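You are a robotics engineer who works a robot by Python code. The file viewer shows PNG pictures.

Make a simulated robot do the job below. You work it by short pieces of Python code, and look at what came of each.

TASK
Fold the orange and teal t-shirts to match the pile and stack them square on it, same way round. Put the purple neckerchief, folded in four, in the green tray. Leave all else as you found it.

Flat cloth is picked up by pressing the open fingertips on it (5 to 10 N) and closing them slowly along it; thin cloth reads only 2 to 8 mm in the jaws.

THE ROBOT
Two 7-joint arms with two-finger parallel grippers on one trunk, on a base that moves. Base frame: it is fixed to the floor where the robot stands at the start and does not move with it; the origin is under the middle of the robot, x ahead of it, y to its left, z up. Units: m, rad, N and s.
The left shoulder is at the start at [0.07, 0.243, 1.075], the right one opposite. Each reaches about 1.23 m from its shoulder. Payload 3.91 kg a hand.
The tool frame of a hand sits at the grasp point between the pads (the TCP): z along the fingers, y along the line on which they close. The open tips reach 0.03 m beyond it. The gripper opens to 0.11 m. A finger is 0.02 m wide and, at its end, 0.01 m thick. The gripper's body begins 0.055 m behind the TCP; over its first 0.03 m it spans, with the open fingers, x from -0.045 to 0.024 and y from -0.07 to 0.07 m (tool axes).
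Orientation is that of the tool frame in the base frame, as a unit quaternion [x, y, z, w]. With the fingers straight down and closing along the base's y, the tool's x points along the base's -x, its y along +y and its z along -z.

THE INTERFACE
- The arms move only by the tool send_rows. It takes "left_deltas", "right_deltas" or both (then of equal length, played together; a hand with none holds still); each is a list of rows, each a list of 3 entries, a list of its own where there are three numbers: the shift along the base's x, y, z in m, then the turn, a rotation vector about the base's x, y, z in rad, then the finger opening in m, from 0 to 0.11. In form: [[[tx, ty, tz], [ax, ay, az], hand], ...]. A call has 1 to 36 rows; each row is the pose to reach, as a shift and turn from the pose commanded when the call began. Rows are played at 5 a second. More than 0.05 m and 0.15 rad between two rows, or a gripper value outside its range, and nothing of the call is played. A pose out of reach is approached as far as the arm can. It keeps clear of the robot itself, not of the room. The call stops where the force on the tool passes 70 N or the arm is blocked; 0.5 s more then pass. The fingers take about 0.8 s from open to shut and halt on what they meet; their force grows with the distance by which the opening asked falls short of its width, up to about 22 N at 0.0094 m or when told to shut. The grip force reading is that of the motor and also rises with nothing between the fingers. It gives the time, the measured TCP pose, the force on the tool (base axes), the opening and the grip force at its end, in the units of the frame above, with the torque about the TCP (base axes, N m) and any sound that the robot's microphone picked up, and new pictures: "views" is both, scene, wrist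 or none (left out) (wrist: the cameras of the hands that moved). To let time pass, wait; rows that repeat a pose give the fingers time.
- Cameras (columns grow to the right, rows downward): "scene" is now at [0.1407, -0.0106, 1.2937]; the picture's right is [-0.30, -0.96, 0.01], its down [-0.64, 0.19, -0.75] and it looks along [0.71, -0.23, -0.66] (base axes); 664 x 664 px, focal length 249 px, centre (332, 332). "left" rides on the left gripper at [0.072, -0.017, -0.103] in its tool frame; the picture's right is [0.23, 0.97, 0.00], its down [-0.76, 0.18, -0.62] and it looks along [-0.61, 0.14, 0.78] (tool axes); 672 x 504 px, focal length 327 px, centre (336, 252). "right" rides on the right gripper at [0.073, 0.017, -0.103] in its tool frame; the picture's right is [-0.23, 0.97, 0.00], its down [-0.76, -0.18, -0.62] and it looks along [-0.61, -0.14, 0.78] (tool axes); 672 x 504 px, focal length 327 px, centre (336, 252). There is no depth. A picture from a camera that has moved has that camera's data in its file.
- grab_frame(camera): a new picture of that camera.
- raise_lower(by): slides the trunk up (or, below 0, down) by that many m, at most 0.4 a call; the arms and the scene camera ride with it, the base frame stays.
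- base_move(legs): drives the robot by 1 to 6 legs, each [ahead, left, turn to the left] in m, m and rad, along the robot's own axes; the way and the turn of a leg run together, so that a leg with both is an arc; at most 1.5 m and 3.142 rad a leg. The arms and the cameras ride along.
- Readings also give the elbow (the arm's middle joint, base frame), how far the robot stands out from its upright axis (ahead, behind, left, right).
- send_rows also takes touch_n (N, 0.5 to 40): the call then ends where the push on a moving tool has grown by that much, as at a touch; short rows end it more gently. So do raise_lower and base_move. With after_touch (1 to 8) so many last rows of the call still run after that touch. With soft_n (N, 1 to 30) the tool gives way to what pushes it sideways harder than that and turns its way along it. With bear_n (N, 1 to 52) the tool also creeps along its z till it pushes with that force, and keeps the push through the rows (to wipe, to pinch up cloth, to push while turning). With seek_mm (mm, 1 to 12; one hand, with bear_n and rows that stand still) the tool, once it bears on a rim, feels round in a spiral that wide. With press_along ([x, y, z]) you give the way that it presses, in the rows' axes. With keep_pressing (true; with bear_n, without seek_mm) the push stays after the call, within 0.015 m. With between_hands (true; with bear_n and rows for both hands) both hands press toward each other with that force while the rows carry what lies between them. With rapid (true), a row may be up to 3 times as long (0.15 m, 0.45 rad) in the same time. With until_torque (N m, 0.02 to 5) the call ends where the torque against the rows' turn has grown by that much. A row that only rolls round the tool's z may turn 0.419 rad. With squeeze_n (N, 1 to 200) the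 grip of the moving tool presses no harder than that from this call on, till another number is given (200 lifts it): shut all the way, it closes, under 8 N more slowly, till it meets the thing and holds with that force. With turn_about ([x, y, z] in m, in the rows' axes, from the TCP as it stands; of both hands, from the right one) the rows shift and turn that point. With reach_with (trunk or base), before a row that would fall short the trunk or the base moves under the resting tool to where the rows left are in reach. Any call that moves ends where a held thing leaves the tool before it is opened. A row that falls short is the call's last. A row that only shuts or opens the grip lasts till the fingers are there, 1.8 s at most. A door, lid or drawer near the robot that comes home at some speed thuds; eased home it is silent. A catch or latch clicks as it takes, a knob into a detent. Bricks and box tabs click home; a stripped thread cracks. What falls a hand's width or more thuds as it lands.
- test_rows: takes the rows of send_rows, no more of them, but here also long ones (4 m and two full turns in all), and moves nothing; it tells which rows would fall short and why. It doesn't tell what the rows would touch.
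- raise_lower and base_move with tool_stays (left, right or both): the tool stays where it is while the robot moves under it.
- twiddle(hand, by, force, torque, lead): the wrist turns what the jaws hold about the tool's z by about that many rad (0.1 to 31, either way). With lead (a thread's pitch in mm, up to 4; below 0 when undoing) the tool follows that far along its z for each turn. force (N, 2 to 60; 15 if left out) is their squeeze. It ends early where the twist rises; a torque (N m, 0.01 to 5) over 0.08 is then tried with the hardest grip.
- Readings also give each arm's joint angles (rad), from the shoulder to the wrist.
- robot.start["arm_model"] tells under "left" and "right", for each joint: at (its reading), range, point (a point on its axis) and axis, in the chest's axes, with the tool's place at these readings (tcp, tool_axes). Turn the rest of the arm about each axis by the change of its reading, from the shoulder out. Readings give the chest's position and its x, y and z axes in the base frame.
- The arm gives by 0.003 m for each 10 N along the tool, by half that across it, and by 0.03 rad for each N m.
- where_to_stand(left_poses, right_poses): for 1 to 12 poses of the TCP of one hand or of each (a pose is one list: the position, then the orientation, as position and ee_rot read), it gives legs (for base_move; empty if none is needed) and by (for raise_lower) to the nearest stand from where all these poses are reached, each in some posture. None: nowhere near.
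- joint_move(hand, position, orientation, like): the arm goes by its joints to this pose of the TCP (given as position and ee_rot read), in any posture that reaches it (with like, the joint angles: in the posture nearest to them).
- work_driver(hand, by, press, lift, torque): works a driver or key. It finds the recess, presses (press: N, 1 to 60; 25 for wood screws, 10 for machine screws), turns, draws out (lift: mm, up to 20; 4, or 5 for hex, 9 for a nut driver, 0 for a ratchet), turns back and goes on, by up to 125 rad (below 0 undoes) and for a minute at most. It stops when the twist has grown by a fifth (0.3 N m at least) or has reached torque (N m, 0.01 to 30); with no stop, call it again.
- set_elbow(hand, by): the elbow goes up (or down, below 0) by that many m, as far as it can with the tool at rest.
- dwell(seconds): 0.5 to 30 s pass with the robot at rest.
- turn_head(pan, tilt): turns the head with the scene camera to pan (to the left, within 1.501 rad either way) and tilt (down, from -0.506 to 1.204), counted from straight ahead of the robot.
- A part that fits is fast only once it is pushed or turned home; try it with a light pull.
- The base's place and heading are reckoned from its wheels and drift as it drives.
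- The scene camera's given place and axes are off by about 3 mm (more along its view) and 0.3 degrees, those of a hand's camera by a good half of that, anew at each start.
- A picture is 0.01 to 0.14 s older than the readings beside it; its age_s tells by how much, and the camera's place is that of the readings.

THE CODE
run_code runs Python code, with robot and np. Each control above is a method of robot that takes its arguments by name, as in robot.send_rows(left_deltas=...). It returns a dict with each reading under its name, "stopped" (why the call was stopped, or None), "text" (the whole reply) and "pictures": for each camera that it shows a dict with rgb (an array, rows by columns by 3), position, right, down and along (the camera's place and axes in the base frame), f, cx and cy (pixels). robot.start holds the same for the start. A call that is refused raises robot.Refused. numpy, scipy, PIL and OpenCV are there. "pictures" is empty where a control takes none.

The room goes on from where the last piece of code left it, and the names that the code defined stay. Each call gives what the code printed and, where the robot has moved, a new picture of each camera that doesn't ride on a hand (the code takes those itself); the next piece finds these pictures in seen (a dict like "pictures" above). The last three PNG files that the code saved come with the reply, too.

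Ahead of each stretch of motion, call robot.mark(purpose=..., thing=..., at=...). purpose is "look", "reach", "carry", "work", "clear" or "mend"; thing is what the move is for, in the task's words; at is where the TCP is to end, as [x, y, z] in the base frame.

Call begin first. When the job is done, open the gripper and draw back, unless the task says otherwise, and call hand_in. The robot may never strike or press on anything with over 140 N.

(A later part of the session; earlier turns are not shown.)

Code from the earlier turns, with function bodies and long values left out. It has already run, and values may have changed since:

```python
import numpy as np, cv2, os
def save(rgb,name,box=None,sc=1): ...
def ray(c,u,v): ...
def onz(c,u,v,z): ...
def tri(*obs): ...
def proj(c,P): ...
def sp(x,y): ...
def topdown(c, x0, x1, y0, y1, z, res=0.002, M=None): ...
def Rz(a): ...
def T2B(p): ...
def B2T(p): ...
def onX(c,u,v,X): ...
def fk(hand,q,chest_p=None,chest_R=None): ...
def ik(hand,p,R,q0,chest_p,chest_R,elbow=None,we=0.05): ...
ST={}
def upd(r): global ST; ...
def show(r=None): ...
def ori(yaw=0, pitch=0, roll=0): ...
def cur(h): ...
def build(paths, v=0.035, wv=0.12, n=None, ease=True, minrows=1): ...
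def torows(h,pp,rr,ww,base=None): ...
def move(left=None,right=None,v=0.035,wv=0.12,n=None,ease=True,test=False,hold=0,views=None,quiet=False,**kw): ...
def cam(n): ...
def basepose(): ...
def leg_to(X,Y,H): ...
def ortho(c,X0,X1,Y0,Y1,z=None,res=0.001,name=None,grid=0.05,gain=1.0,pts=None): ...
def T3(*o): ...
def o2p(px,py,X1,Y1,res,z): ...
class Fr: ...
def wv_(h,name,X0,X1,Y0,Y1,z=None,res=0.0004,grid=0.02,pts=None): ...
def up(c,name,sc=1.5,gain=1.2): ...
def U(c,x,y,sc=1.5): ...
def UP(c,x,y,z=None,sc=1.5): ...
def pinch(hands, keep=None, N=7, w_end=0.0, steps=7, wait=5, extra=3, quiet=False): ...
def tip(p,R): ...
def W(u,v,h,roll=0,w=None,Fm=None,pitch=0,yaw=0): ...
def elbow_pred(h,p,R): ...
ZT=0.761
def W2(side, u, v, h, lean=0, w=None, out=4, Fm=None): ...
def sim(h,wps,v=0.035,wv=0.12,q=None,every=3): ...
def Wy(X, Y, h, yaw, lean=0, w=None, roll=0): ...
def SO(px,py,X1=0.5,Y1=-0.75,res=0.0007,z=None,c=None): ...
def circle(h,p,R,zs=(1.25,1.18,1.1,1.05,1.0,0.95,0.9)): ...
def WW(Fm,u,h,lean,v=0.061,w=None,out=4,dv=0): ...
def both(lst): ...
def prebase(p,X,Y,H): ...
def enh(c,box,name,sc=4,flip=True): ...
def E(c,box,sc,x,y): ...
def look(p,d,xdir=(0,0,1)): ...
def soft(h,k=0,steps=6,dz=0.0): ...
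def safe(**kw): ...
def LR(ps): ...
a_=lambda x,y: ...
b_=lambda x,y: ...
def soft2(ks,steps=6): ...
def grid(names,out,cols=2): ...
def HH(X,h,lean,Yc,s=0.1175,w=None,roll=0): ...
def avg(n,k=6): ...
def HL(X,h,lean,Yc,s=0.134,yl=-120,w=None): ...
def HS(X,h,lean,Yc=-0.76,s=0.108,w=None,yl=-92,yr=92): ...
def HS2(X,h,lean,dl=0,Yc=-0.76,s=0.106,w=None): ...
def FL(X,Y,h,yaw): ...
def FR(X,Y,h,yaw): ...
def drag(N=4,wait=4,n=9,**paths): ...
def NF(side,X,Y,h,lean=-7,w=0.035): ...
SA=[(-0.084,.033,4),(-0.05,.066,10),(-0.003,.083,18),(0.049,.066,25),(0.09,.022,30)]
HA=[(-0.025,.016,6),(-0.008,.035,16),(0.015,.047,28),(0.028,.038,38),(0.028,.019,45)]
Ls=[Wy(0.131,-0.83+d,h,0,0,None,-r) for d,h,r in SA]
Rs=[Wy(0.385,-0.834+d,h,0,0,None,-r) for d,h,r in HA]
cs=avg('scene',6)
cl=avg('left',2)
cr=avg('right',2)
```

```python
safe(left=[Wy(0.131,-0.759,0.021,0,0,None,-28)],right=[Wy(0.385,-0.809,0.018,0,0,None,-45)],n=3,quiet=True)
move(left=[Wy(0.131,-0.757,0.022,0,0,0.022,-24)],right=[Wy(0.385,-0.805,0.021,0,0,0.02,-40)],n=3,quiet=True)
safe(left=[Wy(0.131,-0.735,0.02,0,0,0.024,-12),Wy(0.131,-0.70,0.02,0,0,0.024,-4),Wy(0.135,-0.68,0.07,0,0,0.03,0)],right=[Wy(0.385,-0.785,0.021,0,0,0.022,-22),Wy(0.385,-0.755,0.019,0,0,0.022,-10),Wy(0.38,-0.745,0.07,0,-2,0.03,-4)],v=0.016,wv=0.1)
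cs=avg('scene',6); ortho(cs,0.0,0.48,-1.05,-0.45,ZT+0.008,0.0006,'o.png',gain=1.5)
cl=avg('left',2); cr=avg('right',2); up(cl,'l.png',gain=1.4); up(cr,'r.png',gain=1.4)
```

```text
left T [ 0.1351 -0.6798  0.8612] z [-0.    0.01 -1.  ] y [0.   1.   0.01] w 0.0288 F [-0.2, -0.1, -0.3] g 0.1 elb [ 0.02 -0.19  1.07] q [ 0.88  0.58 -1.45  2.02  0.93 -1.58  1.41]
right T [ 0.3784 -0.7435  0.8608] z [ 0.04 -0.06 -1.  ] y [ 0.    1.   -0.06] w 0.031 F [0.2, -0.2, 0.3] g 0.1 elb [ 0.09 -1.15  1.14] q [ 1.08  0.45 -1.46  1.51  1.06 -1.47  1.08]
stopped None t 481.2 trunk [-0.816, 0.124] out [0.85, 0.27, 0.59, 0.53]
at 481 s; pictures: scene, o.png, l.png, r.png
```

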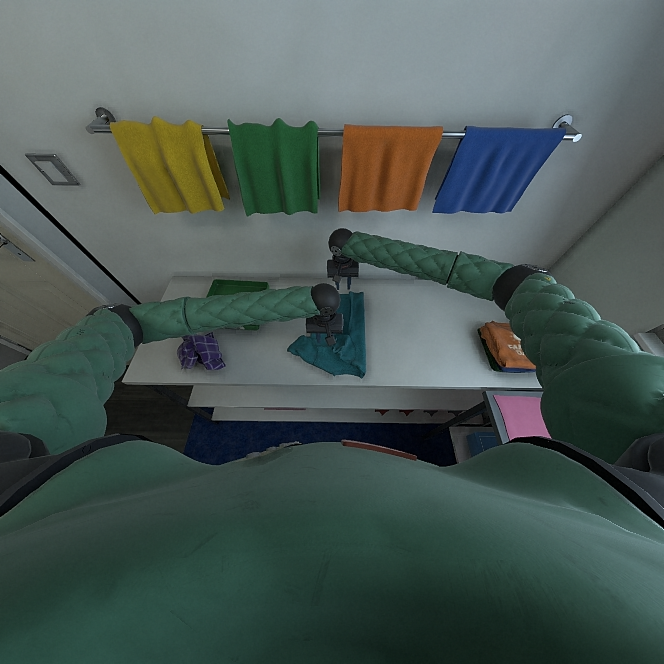

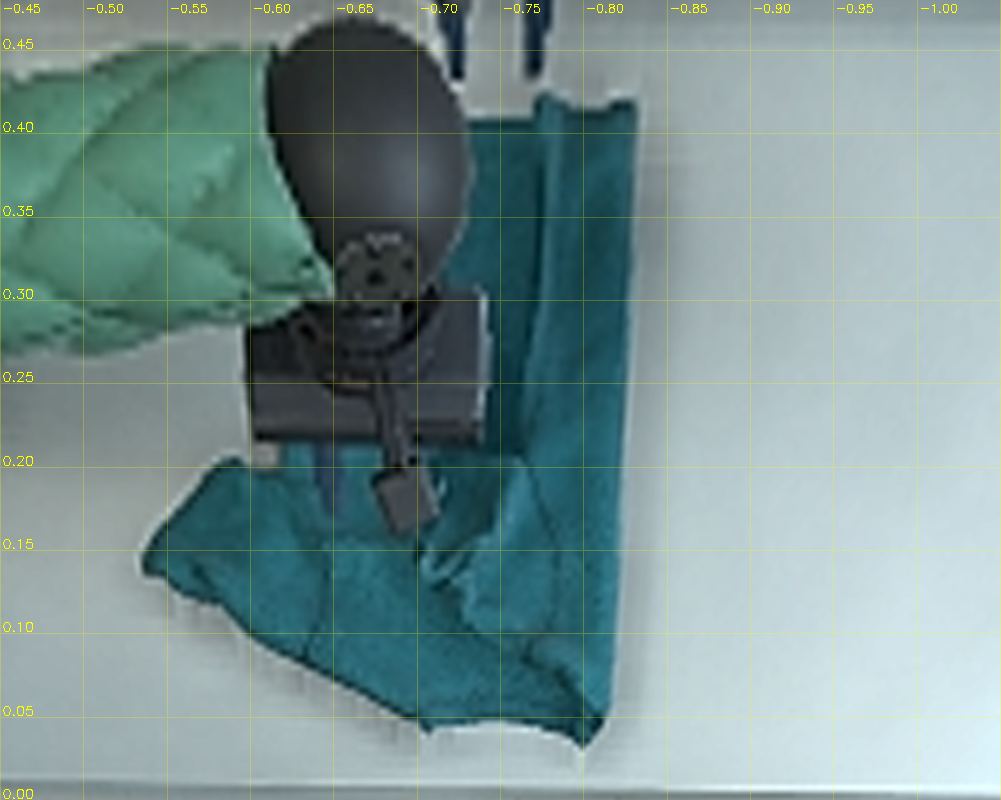

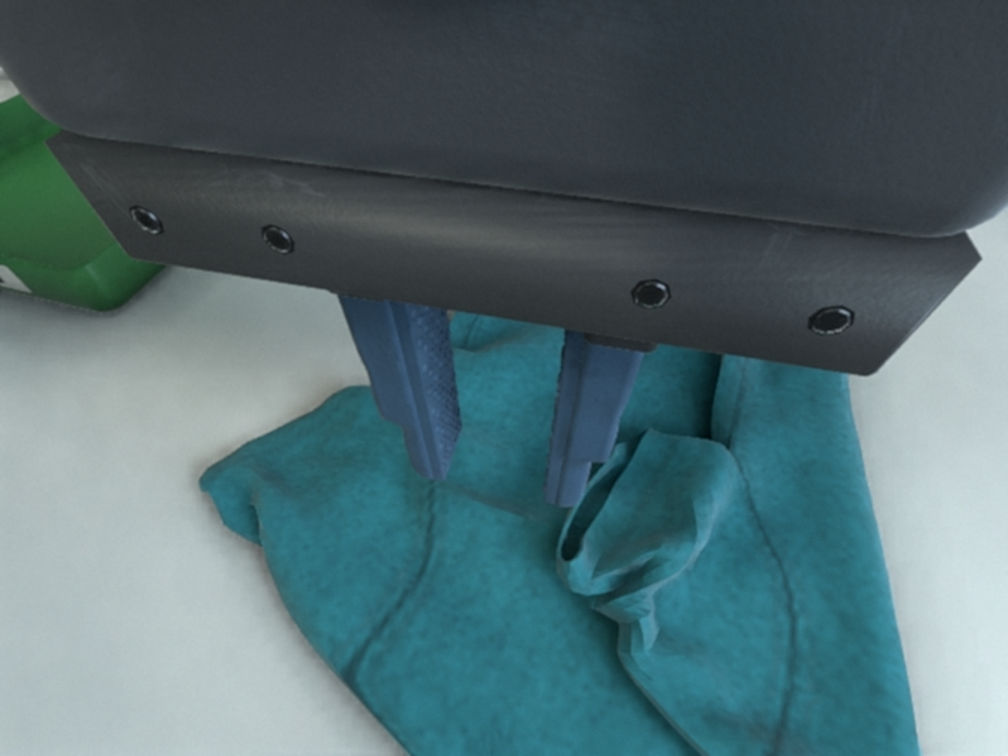

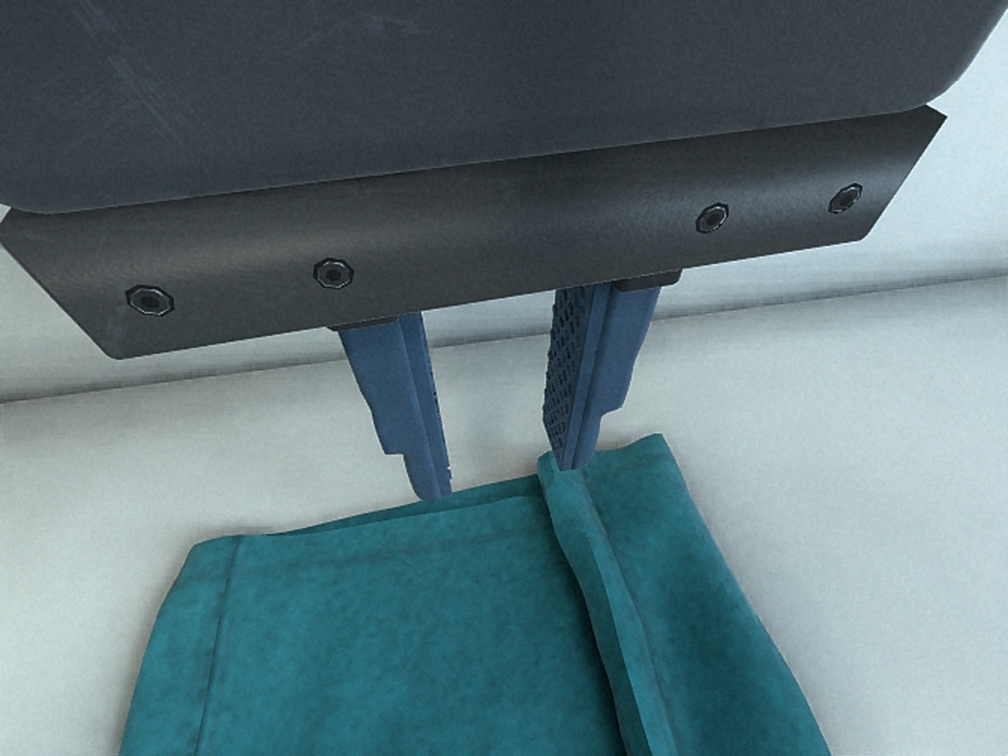

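```python
print([UP(cl,*p,ZT+0.01) for p in[(850,380),(890,590),(917,750)]],[UP(cr,*p,ZT+0.01) for p in[(662,435),(740,590),(822,750)]])
print('tip',UP(cl,200,483,ZT+0.008),UP(cl,228,527,ZT+0.004),UP(cl,335,395,ZT+0.005),'hem',UP(cr,192,546,ZT+0.006),UP(cr,160,610,ZT+0.006),UP(cr,120,750,ZT+0.006))
robot.mark(purpose='reach',thing='teal t-shirt left side',at=list(T2B(np.array([0.145,-0.555,0.80]))))
safe(left=[Wy(0.143,-0.56,0.06,0,0,0.034)],right=[Wy(0.38,-0.642,0.055,0,-2,0.03)],v=0.03)
cl=avg('left',3); cr=avg('right',3); up(cl,'l.png',gain=1.4); up(cr,'r.png',gain=1.4); enh(cl,(230,260,480,450),'e.png',4)
```

```text
[array([ 0.2508, -0.8322,  0.771 ]), array([ 0.1465, -0.8259,  0.771 ]), array([ 0.0966, -0.8219,  0.771 ])] [array([ 0.4126, -0.8349,  0.771 ]), array([ 0.34  , -0.8325,  0.771 ]), array([ 0.2901, -0.8313,  0.771 ])]
tip [ 0.1292 -0.5449  0.769 ] [ 0.1152 -0.5655  0.765 ] [ 0.1886 -0.5803  0.766 ] hem [ 0.4037 -0.6297  0.767 ] [ 0.3812 -0.6227  0.767 ] [ 0.3408 -0.6194  0.767 ]
left T [ 0.1428 -0.5609  0.8513] z [-0. -0. -1.] y [ 0.  1. -0.] w 0.0339 F [-0.2, -0.1, -0.1] g 0.0 elb [-0.04 -0.1   1.11] q [ 0.87  0.79 -1.44  2.07  0.96 -1.47  1.27]
right T [ 0.3795 -0.6411  0.8464] z [ 0.03 -0.01 -1.  ] y [ 0.    1.   -0.01] w 0.031 F [0.4, -0.5, 0.0] g 0.1 elb [ 0.11 -1.07  1.12] q [ 1.06  0.3  -1.45  1.4   1.06 -1.44  1.11]
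stopped None t 483.3 trunk [-0.816, 0.124] out [0.85, 0.27, 0.69, 0.45]
at 483 s; pictures: scene, l.png, r.png, e.png
```

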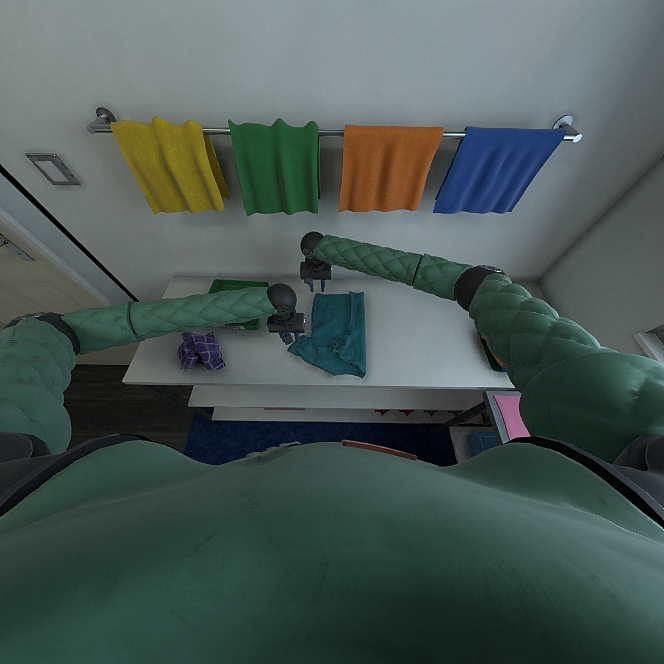

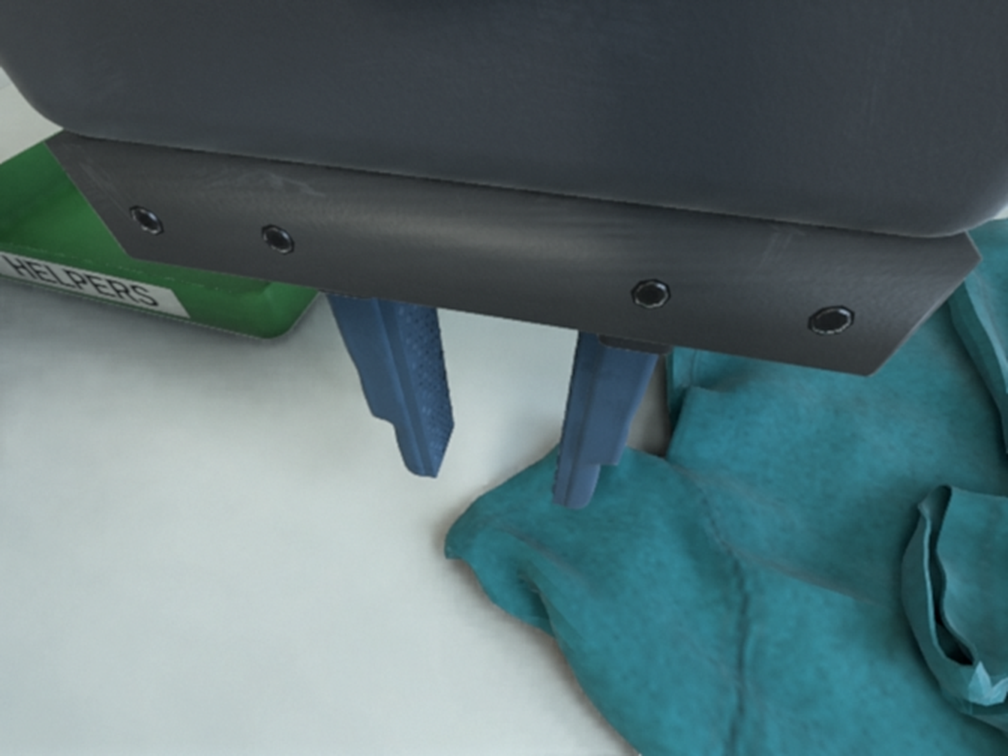

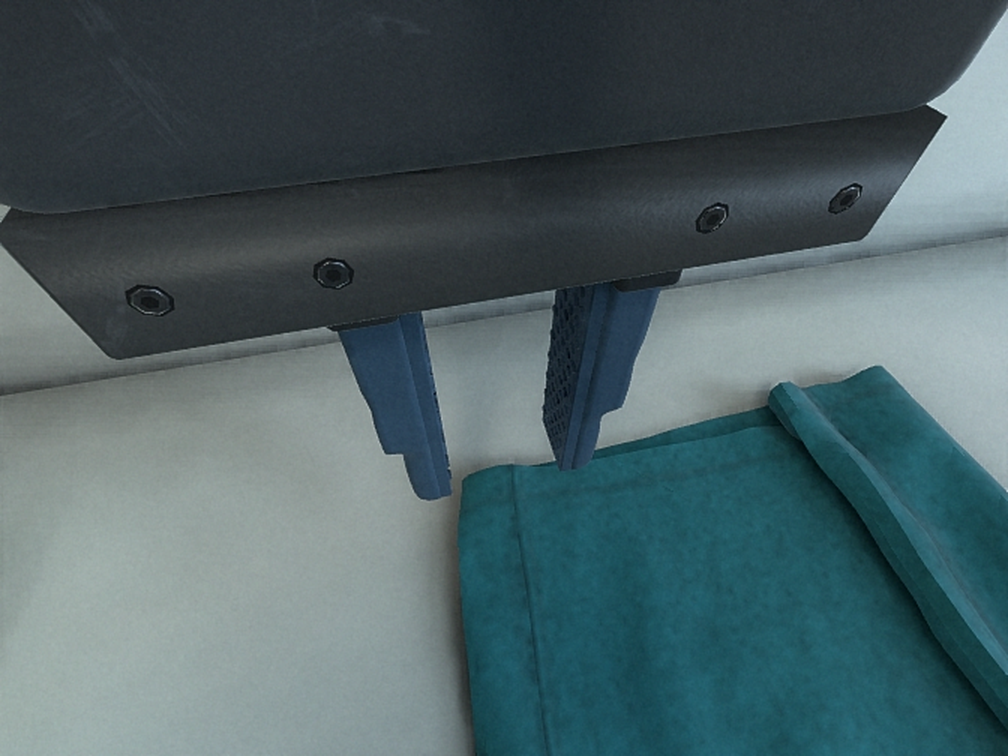

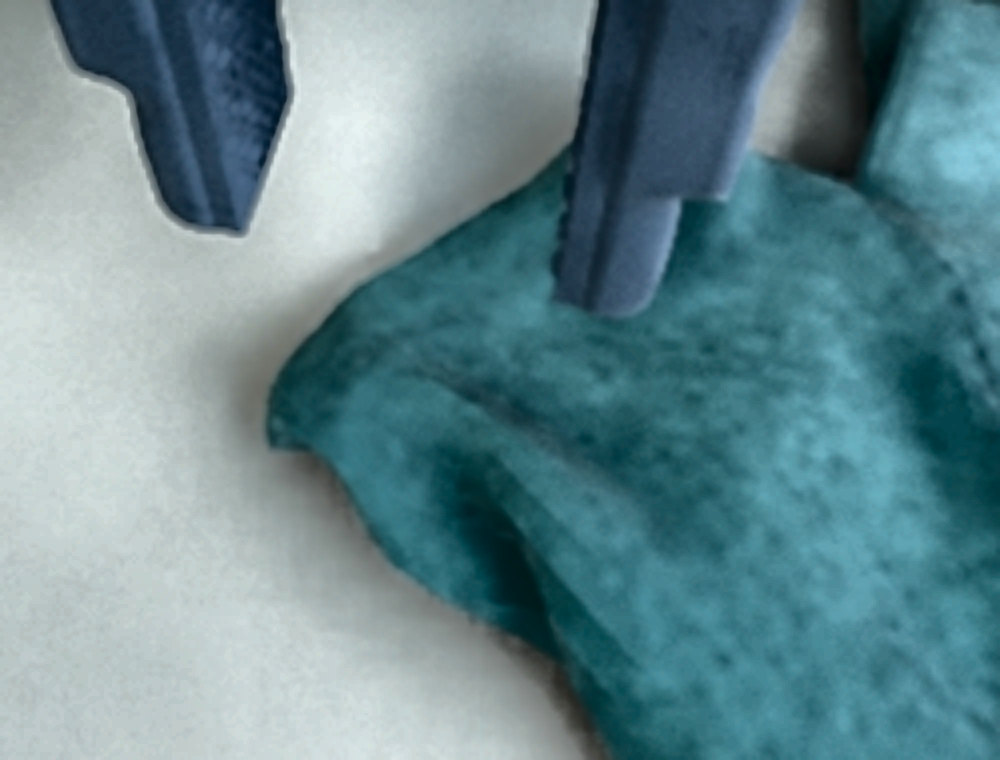

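```python
safe(left=[Wy(0.137,-0.561,0.009,0,0,0.03)],right=[Wy(0.383,-0.636,0.009,0,0,0.027)],v=0.02,quiet=True)
pinch(['left','right'],keep={'left':-1,'right':-1})
robot.mark(purpose='work',thing='teal t-shirt left side',at=list(T2B(np.array([0.137,-0.75,0.82]))))
SA=[(-0.074,.03,4),(-0.044,.06,10),(-0.003,.076,18),(0.042,.064,25),(0.073,.036,30)]
HA=[(-0.021,.014,6),(-0.007,.03,16),(0.013,.04,28),(0.023,.033,38),(0.023,.018,45)]
Ls=[Wy(0.137,-0.662-d,h,0,0,None,r) for d,h,r in SA]; Rs=[Wy(0.383,-0.674-d,h,0,0,None,r) for d,h,r in HA]
if min(ST['left_width'],ST['right_width'])>0.0015:
    safe(left=Ls,right=Rs,v=0.02,wv=0.08)
cs=avg('scene',6); ortho(cs,0.0,0.48,-1.05,-0.45,ZT+0.008,0.0006,'o.png',gain=1.5)
cl=avg('left',2); cr=avg('right',2); up(cl,'l.png',gain=1.4); up(cr,'r.png',gain=1.4)
```

```text
left T [ 0.1374 -0.5732  0.7925] z [-0.  0. -1.] y [-0.01  1.    0.  ] w 0.0051 F [-0.5, 0.2, 7.1] g 3.2 elb [-0.04 -0.12  1.08] q [ 0.81  0.75 -1.47  1.99  0.88 -1.41  1.27]
right T [ 0.383  -0.6473  0.7948] z [ 0.01  0.   -1.  ] y [0. 1. 0.] w 0.0037 F [-1.1, -1.1, 6.6] g 8.8 elb [ 0.1  -1.06  1.09] q [ 1.01  0.28 -1.45  1.31  1.04 -1.39  1.05]
stopped None t 492.5 trunk [-0.816, 0.124] out [0.86, 0.27, 0.67, 0.44]
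left T [ 0.1363 -0.7504  0.8203] z [ 0.    0.5  -0.87] y [0.01 0.87 0.5 ] w 0.0026 F [-0.2, -0.1, 0.0] g 22.4 elb [ 0.14 -0.37  1.15] q [ 1.17  0.22 -1.89  1.75  1.13 -1.79  1.66]
right T [ 0.3827 -0.7185  0.7969] z [-0.    0.71 -0.7 ] y [-0.    0.7   0.71] w 0.0033 F [0.4, -0.5, 0.0] g 8.3 elb [-0.01 -1.17  1.02] q [ 0.74  0.49 -1.09  1.38  1.54 -0.97  0.49]
stopped None t 496.3 trunk [-0.816, 0.124] out [0.87, 0.27, 0.4, 0.57]
at 496 s; pictures: scene, o.png, l.png, r.png
```

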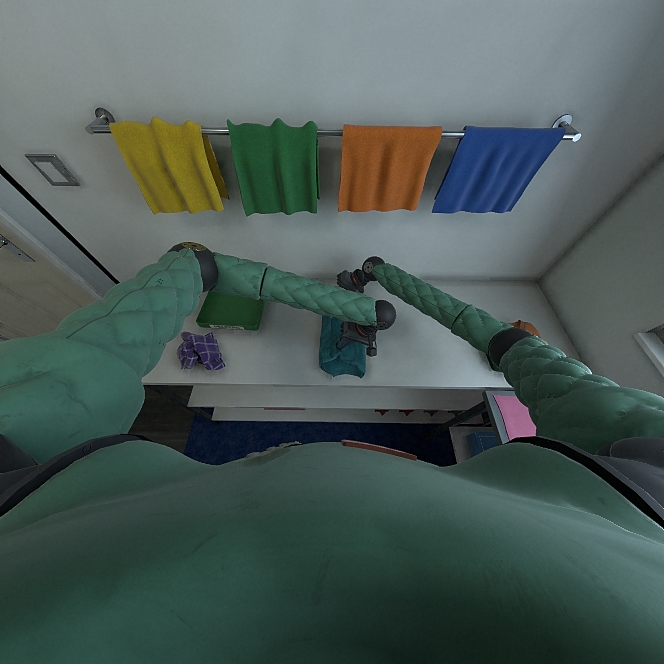

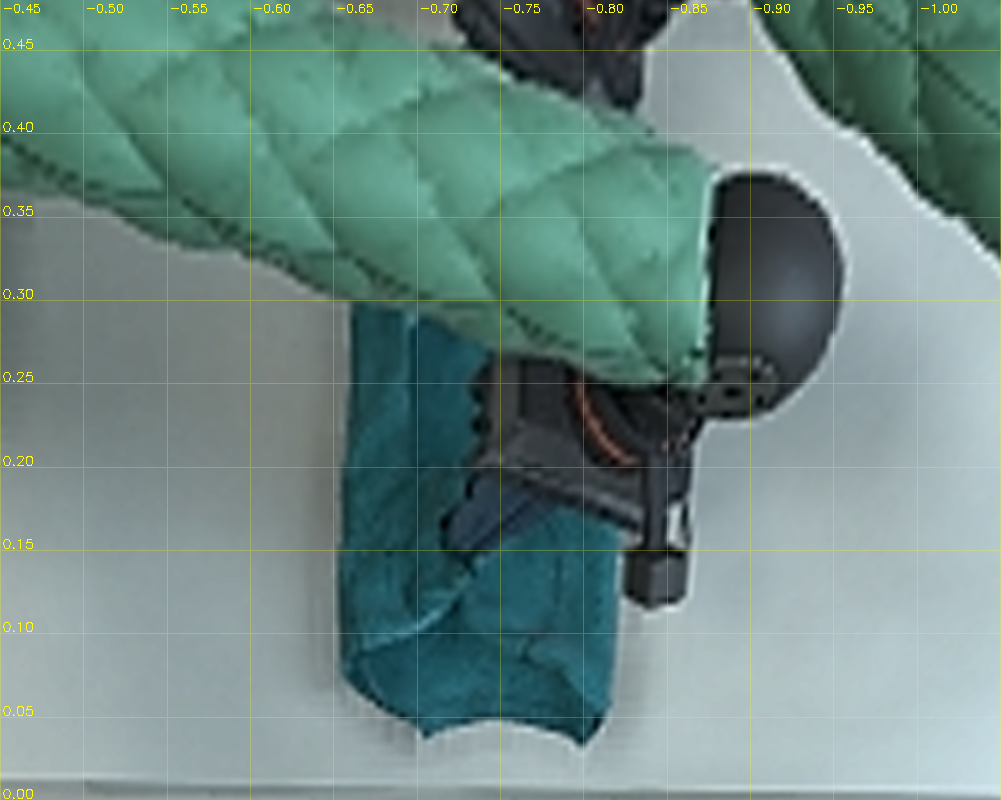

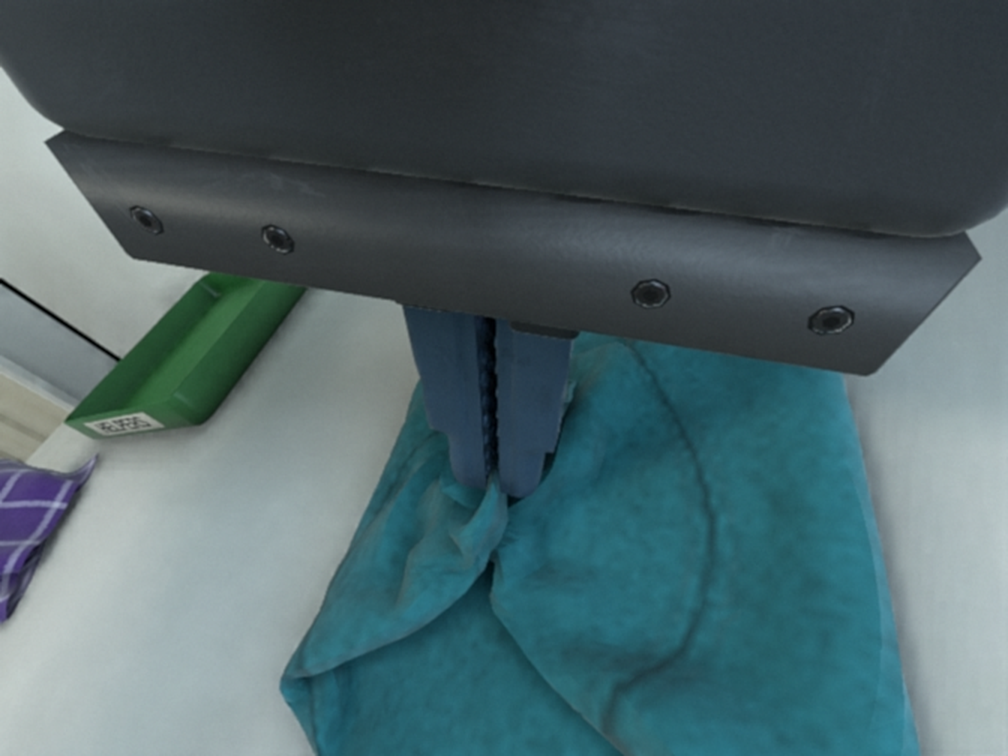

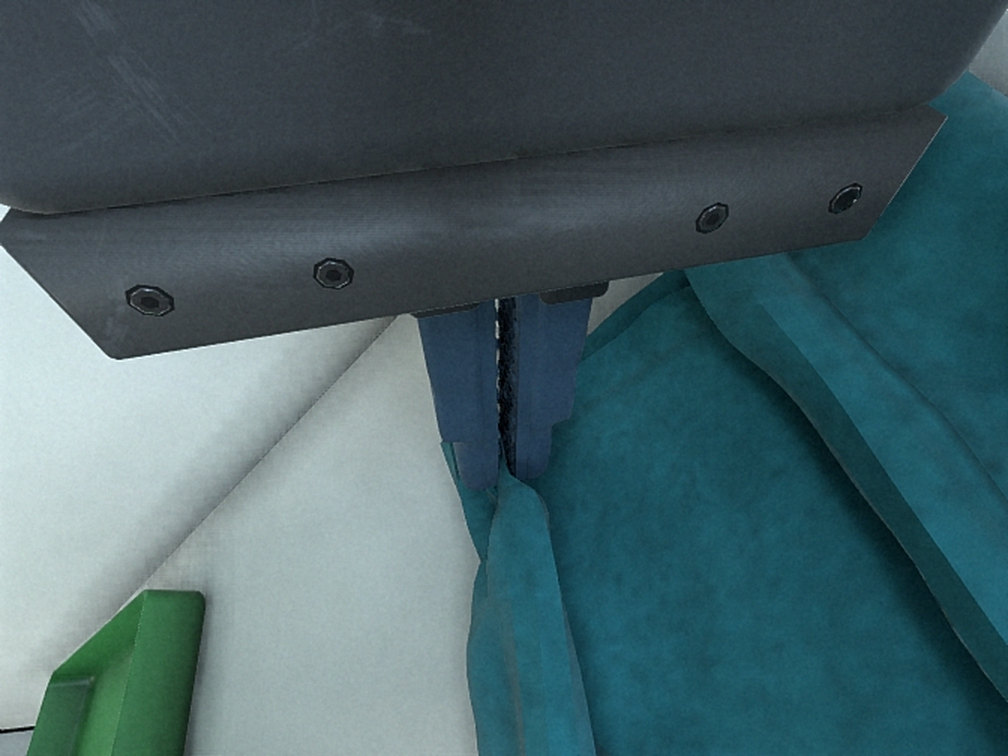

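```python
print([UP(cl,*p,ZT+0.01) for p in[(420,380),(340,570),(282,685)]],[UP(cr,*p,ZT+0.008) for p in[(442,445),(468,650),(478,750)]])
safe(left=[Wy(0.137,-0.743,0.032,0,0,None,30)],right=[Wy(0.383,-0.705,0.016,0,0,None,45)],n=3,quiet=True)
move(left=[Wy(0.137,-0.746,0.034,0,0,0.022,24)],right=[Wy(0.383,-0.709,0.019,0,0,0.02,40)],n=3,quiet=True)
safe(left=[Wy(0.137,-0.765,0.033,0,0,0.024,14),Wy(0.137,-0.79,0.036,0,0,0.024,6),Wy(0.14,-0.77,0.10,0,0,0.03,0)],right=[Wy(0.383,-0.725,0.018,0,0,0.022,22),Wy(0.383,-0.748,0.016,0,0,0.022,10),Wy(0.38,-0.765,0.07,0,-2,0.03,4)],v=0.016,wv=0.1)
cs=avg('scene',6); ortho(cs,0.0,0.48,-1.05,-0.45,ZT+0.008,0.0006,'o.png',gain=1.5)
cl=avg('left',2); cr=avg('right',2); up(cl,'l.png',gain=1.4); up(cr,'r.png',gain=1.4)
```

```text
[array([ 0.2062, -0.6541,  0.771 ]), array([ 0.1099, -0.6544,  0.771 ]), array([ 0.0704, -0.6497,  0.771 ])] [array([ 0.4086, -0.6655,  0.769 ]), array([ 0.3392, -0.661 ,  0.769 ]), array([ 0.3153, -0.6584,  0.769 ])]
left T [ 0.1408 -0.7699  0.8908] z [ 0.  0. -1.] y [-0.  1.  0.] w 0.0308 F [0.0, 0.0, -0.1] g 0.1 elb [ 0.11 -0.28  1.16] q [ 1.15  0.41 -1.7   1.96  1.09 -1.45  1.61]
right T [ 0.379  -0.7673  0.8611] z [ 0.04  0.07 -1.  ] y [-0.    1.    0.07] w 0.0301 F [0.2, -0.3, 0.0] g 0.1 elb [ 0.07 -1.18  1.12] q [ 1.02  0.52 -1.37  1.54  1.09 -1.39  1.  ]
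stopped None t 501.3 trunk [-0.816, 0.124] out [0.85, 0.27, 0.5, 0.57]
at 501 s; pictures: scene, o.png, l.png, r.png
```

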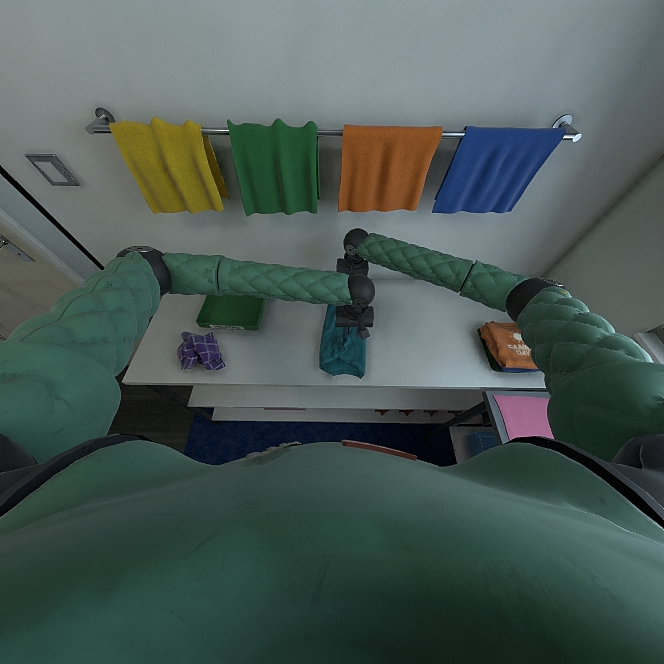

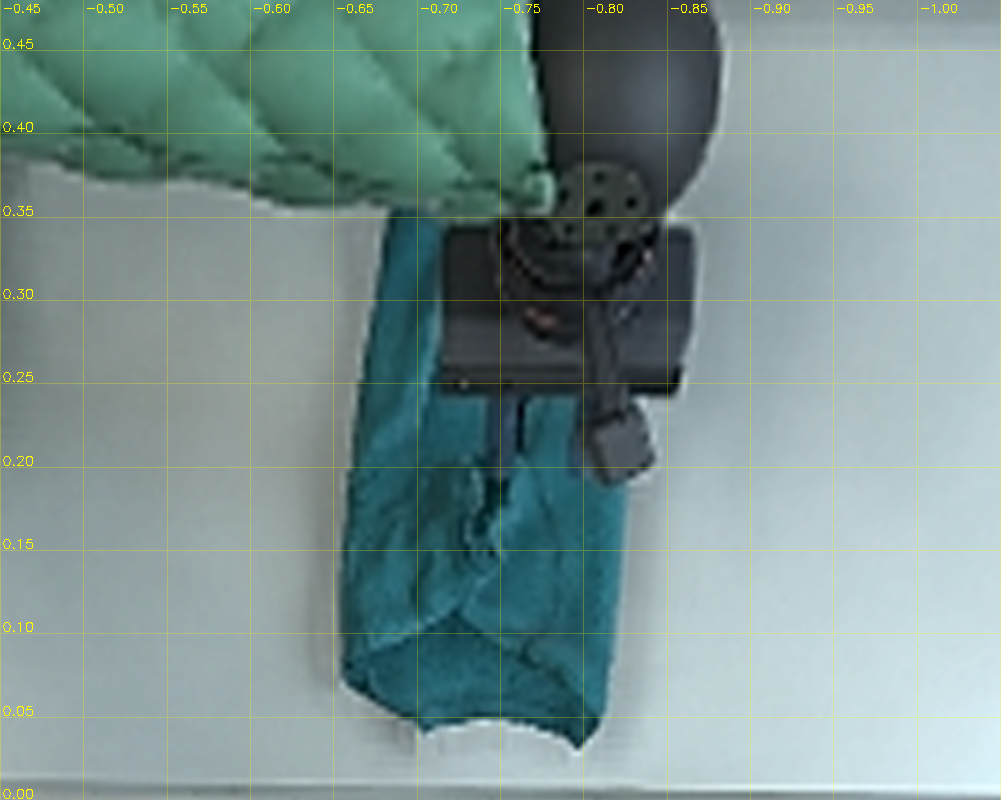

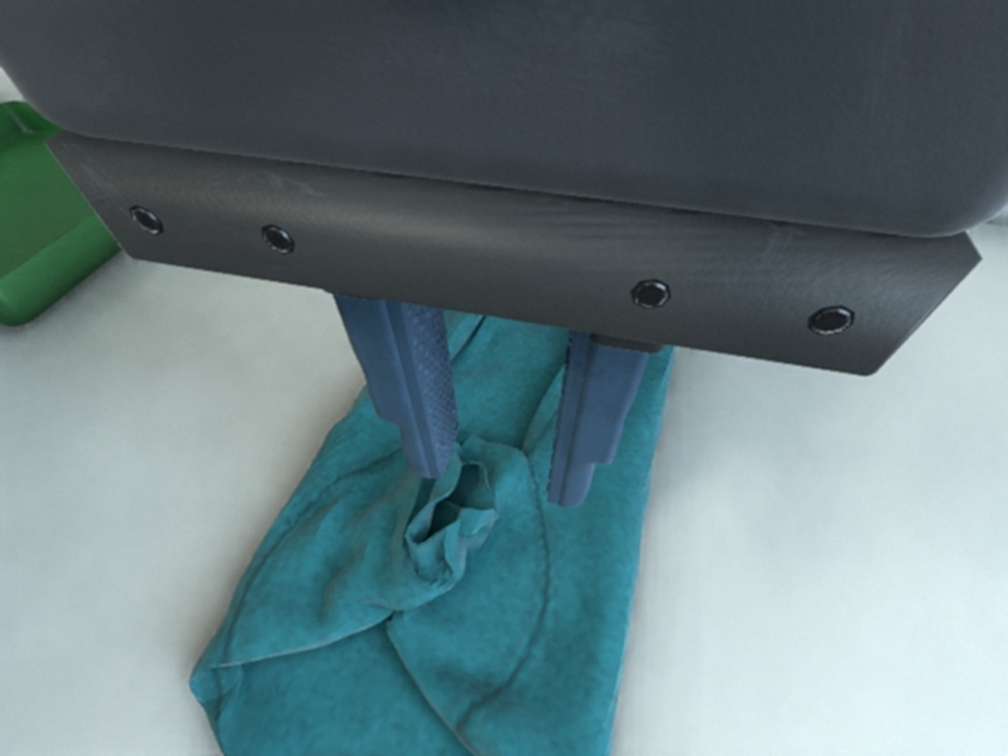

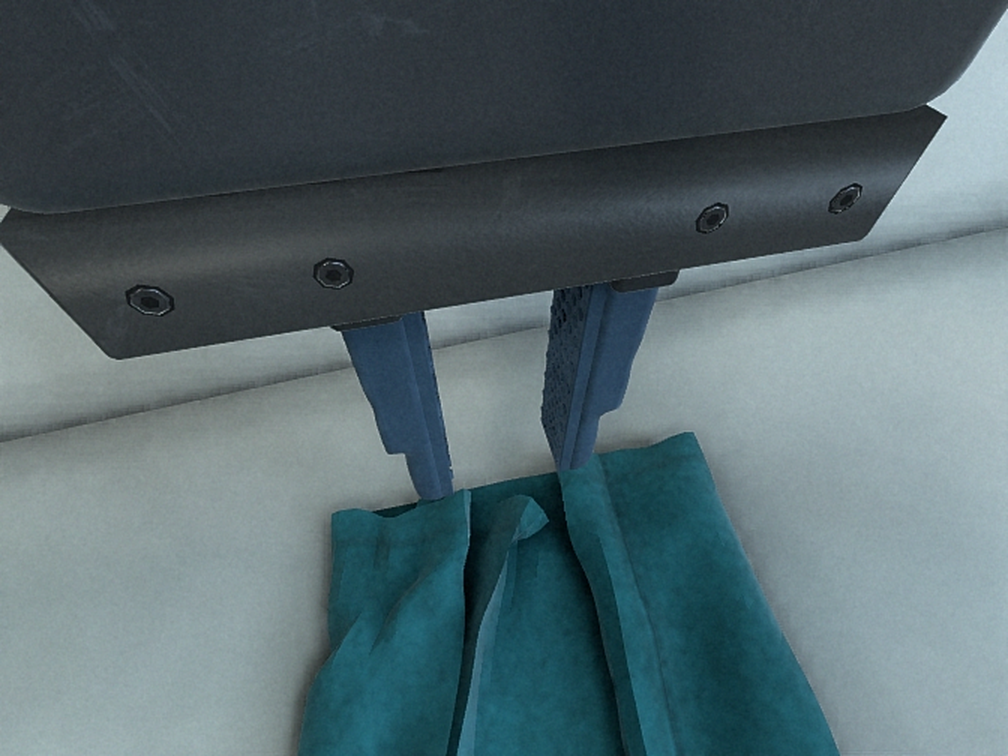

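```python
print('hem',[UP(cr,*p,ZT+0.01) for p in[(332,513),(468,490),(560,462),(694,432)]],'lower ply edge',UP(cr,510,480,ZT+0.002))
print('sides',[UP(cr,*p,ZT+0.008) for p in[(328,650),(298,750),(745,570),(836,750)]])
print('near',[UP(cl,*p,ZT+0.008) for p in[(190,683),(240,585),(330,432),(608,750),(640,550),(673,350)]])
print('collar',[B2T(onz(cs,*p,ZT+0.004)) for p in[(333.5,376.5),(361.5,378.5)]])
enh(cl,(230,260,400,430),'e.png',5); enh(cr,(190,270,570,504),'r.png',2.7)
```

```text
hem [array([ 0.409 , -0.6927,  0.771 ]), array([ 0.4042, -0.7512,  0.771 ]), array([ 0.4067, -0.7932,  0.771 ]), array([ 0.4054, -0.8557,  0.771 ])] lower ply edge [ 0.4083 -0.7703  0.763 ]
sides [array([ 0.3564, -0.6905,  0.769 ]), array([ 0.3291, -0.6808,  0.769 ]), array([ 0.3454, -0.8464,  0.769 ]), array([ 0.2906, -0.8444,  0.769 ])]
near [array([ 0.0668, -0.6606,  0.769 ]), array([ 0.1044, -0.6592,  0.769 ]), array([ 0.1866, -0.6627,  0.769 ]), array([ 0.0833, -0.8228,  0.769 ]), array([ 0.1601, -0.8299,  0.769 ]), array([ 0.2895, -0.8424,  0.769 ])]
collar [array([ 0.0395, -0.706 ,  0.765 ]), array([ 0.0322, -0.8017,  0.765 ])]
at 501 s; pictures: e.png, r.png
```

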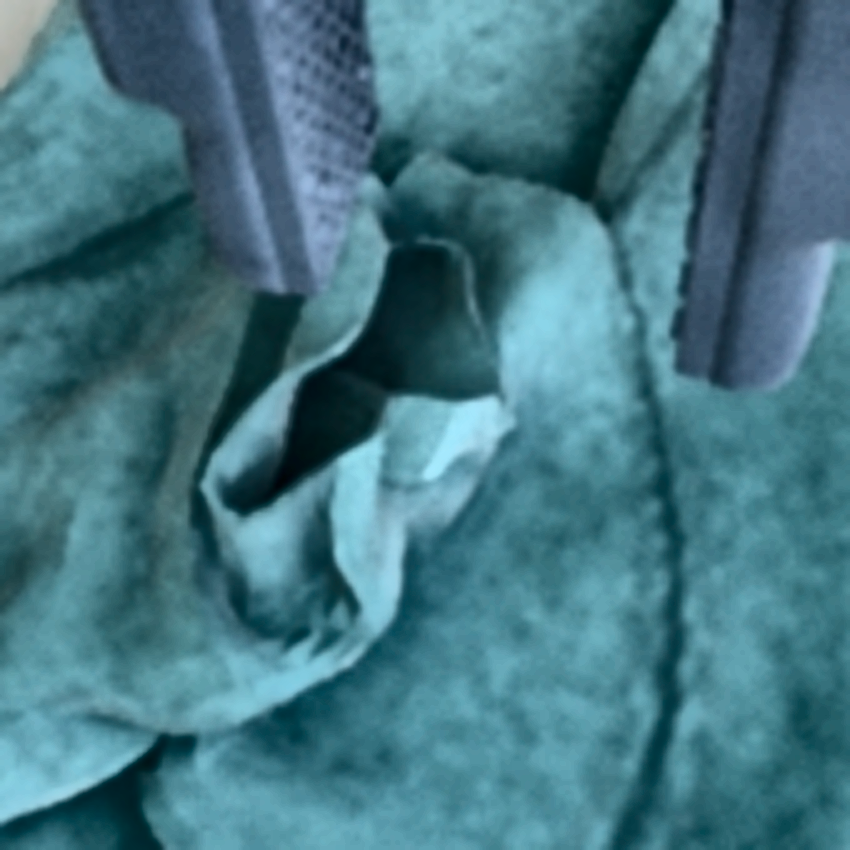

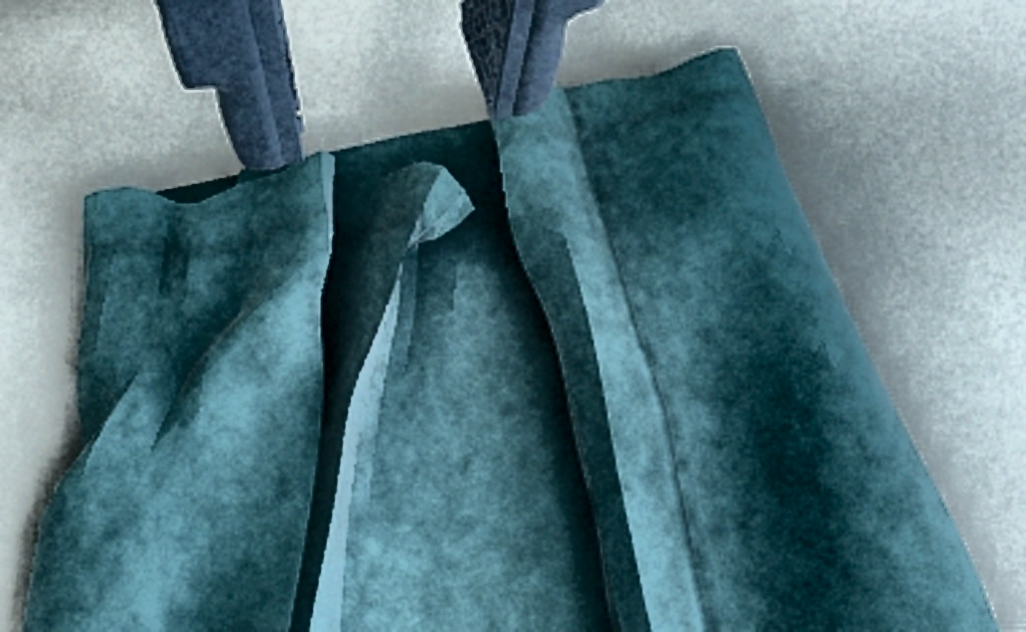

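```python
F=Fr((0.407,-0.774),-5.7)
robot.mark(purpose='work',thing='teal t-shirt sleeve',at=list(T2B(np.array([0.15,-0.745,0.805]))))
safe(left=[Wy(0.147,-0.725,0.075,-60,0,0.016),Wy(0.149,-0.714,0.046,-105,0,0.014)],right=[Wy(0.385,-0.80,0.07,45,-3,0.032),W2('right',-0.015,-0.058,0.05,-3,0.034,2)],v=0.025,wv=0.14,quiet=True)
move(left=[Wy(0.149,-0.734,0.028,-105,0,0.014),Wy(0.149,-0.742,0.010,-105,0,0.014)],v=0.012,touch_n=4)
robot.mark(purpose='reach',thing='teal t-shirt hem',at=list(T2B(F(-0.015,0.058,0.80))))
safe(left=[Wy(0.15,-0.742,0.055,-105,0,0.02),Wy(0.24,-0.73,0.09,-98,-2,0.03),W2('left',-0.015,0.058,0.05,-3,0.034,2)],v=0.035)
cs=avg('scene',6); ortho(cs,0.0,0.48,-1.05,-0.45,ZT+0.008,0.0006,'o.png',gain=1.5)
cl=avg('left',2); cr=avg('right',2); up(cl,'l.png',gain=1.4); up(cr,'r.png',gain=1.4)
```

```text
left T [ 0.1486 -0.742   0.8012] z [ 0. -0. -1.] y [ 0.97 -0.26  0.  ] w 0.0136 F [-0.4, 0.1, 1.8] g 0.0 elb [ 0.14 -0.29  1.21] q [ 1.28  0.38 -2.    1.86  1.11 -1.16 -0.19]
right T [ 0.3842 -0.8307  0.8404] z [ 0.06  0.03 -1.  ] y [-0.99  0.1  -0.05] w 0.033 F [0.6, -0.6, -0.3] g 0.1 elb [ 0.07 -1.22  1.17] q [ 1.13  0.6  -1.57  1.55  1.16 -1.26 -0.47]
stopped None t 507.2 trunk [-0.816, 0.124] out [0.86, 0.27, 0.5, 0.6]
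left T [ 0.3966 -0.7138  0.8408] z [ 0.04 -0.03 -1.  ] y [ 0.99 -0.1   0.04] w 0.0328 F [0.0, -0.2, 0.2] g 0.0 elb [ 0.15 -0.31  1.24] q [ 1.34  0.34 -1.88  1.41  1.37 -1.11 -0.52]
right T [ 0.3844 -0.8307  0.8405] z [ 0.06  0.03 -1.  ] y [-0.99  0.1  -0.05] w 0.033 F [0.9, -0.3, 0.2] g 0.0 elb [ 0.07 -1.22  1.17] q [ 1.13  0.6  -1.57  1.55  1.16 -1.26 -0.47]
stopped None t 510.0 trunk [-0.816, 0.124] out [0.87, 0.27, 0.48, 0.6]
at 510 s; pictures: scene, o.png, l.png, r.png
```

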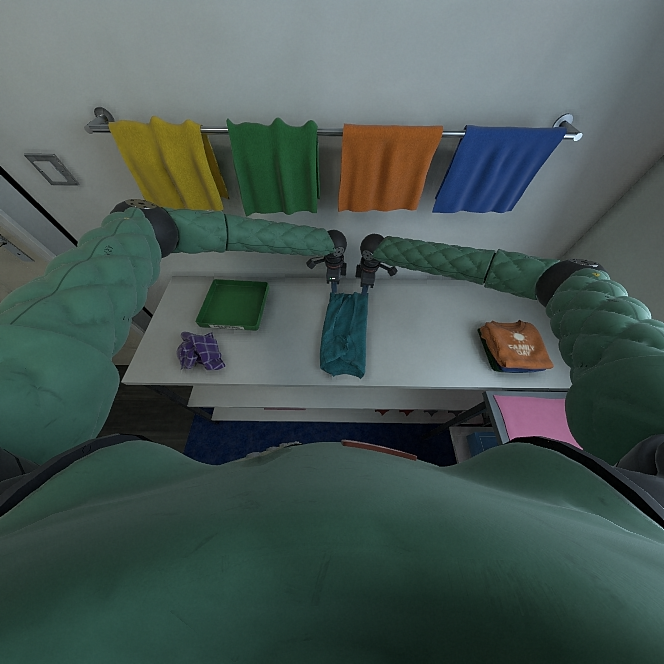

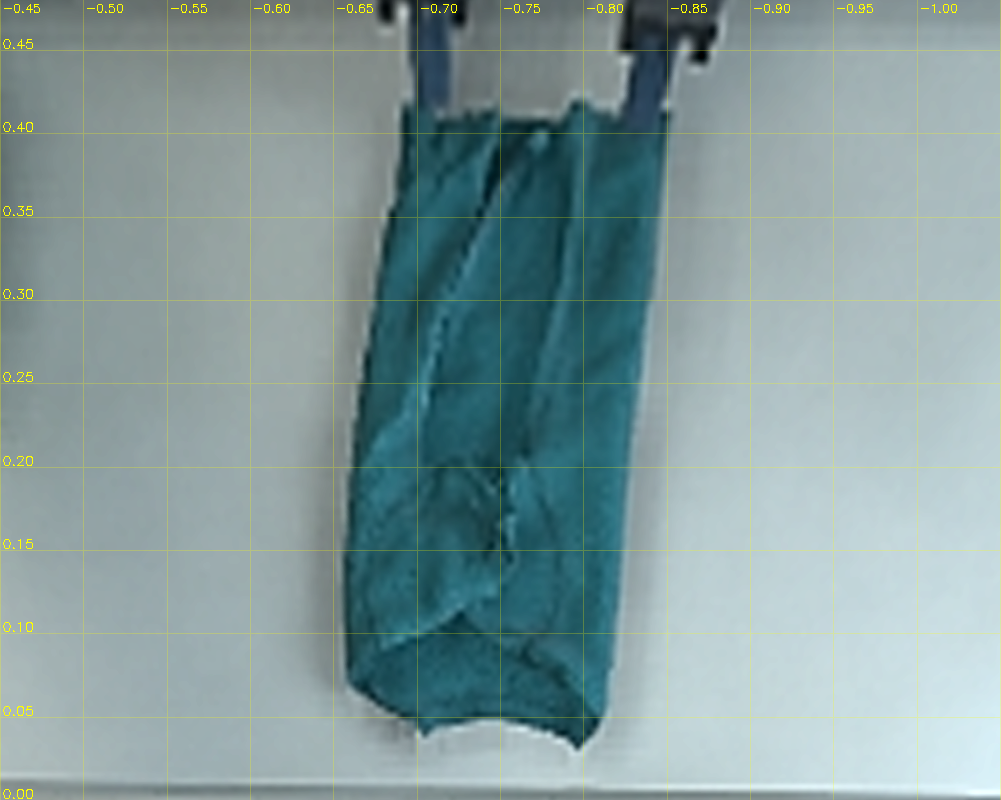

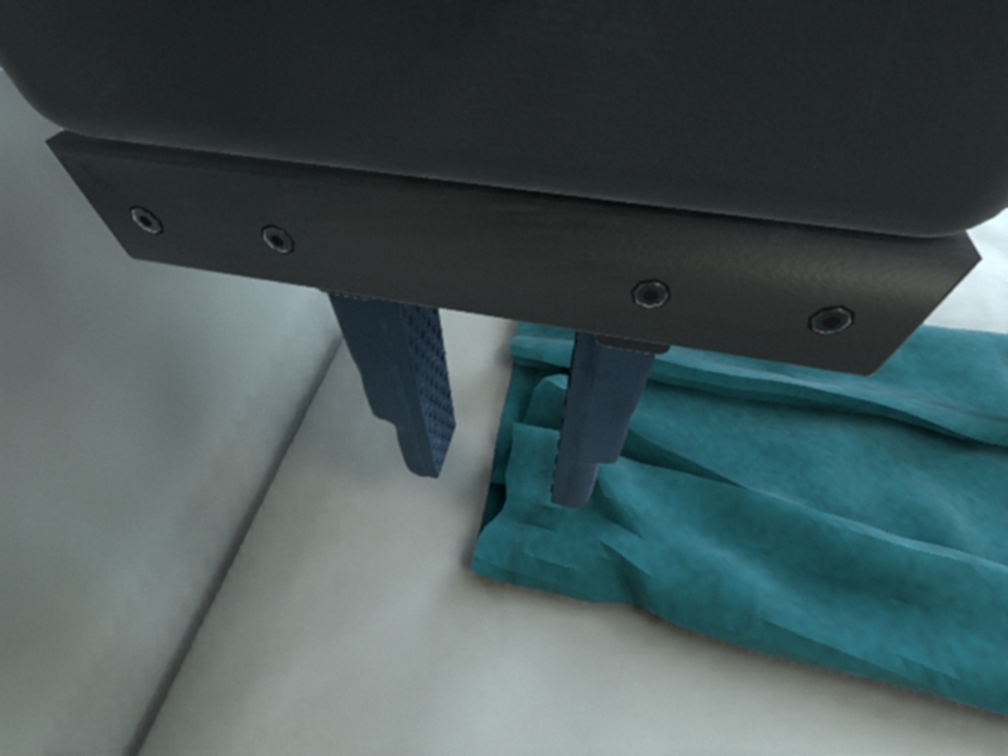

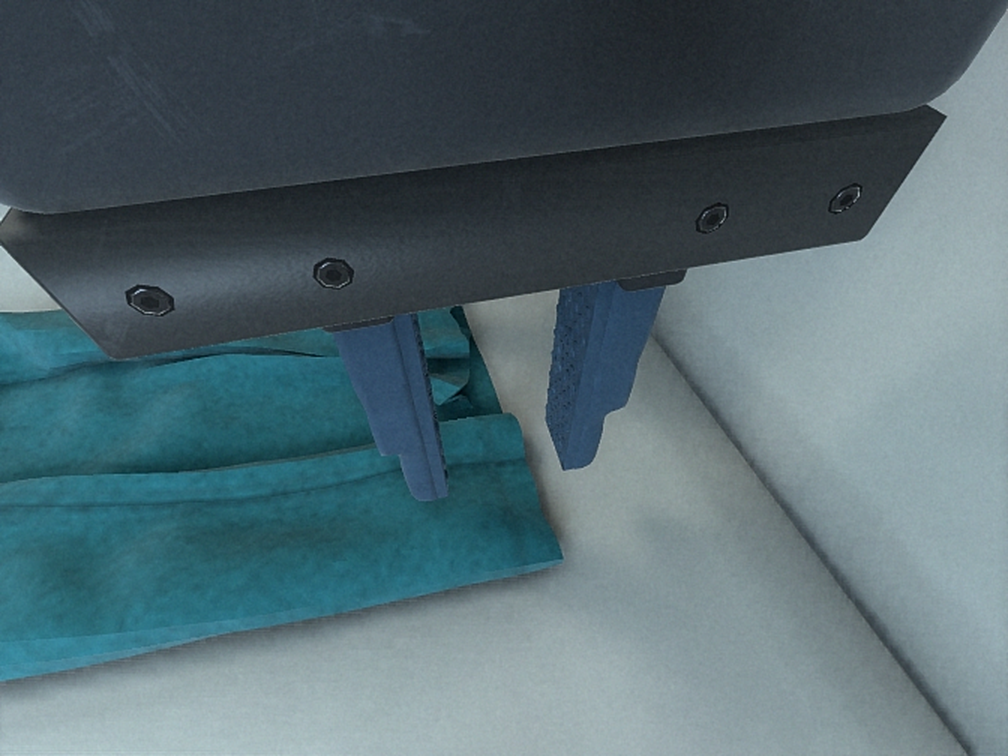

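```python
for p in[(472,568),(488,490),(505,485),(512,425)]: q=UP(cl,*p,ZT+0.005); print('L',q,F.inv(q))
for p in[(563,562),(540,505),(524,455),(500,410)]: q=UP(cr,*p,ZT+0.005); print('R',q,F.inv(q))
```

```text
L [ 0.4092 -0.6963  0.766 ] [-0.0056  0.0775]
L [ 0.4081 -0.7272  0.766 ] [-0.0035  0.0467]
L [ 0.4017 -0.7301  0.766 ] [-0.0096  0.0432]
L [ 0.4024 -0.7593  0.766 ] [-0.006   0.0142]
R [ 0.4033 -0.8514  0.766 ] [ 0.004  -0.0774]
R [ 0.4036 -0.8283  0.766 ] [ 0.002  -0.0544]
R [ 0.4056 -0.8053  0.766 ] [ 0.0017 -0.0313]
R [ 0.4035 -0.7801  0.766 ] [-0.0028 -0.0064]
at 510 s; pictures: none, as the robot has not moved
```

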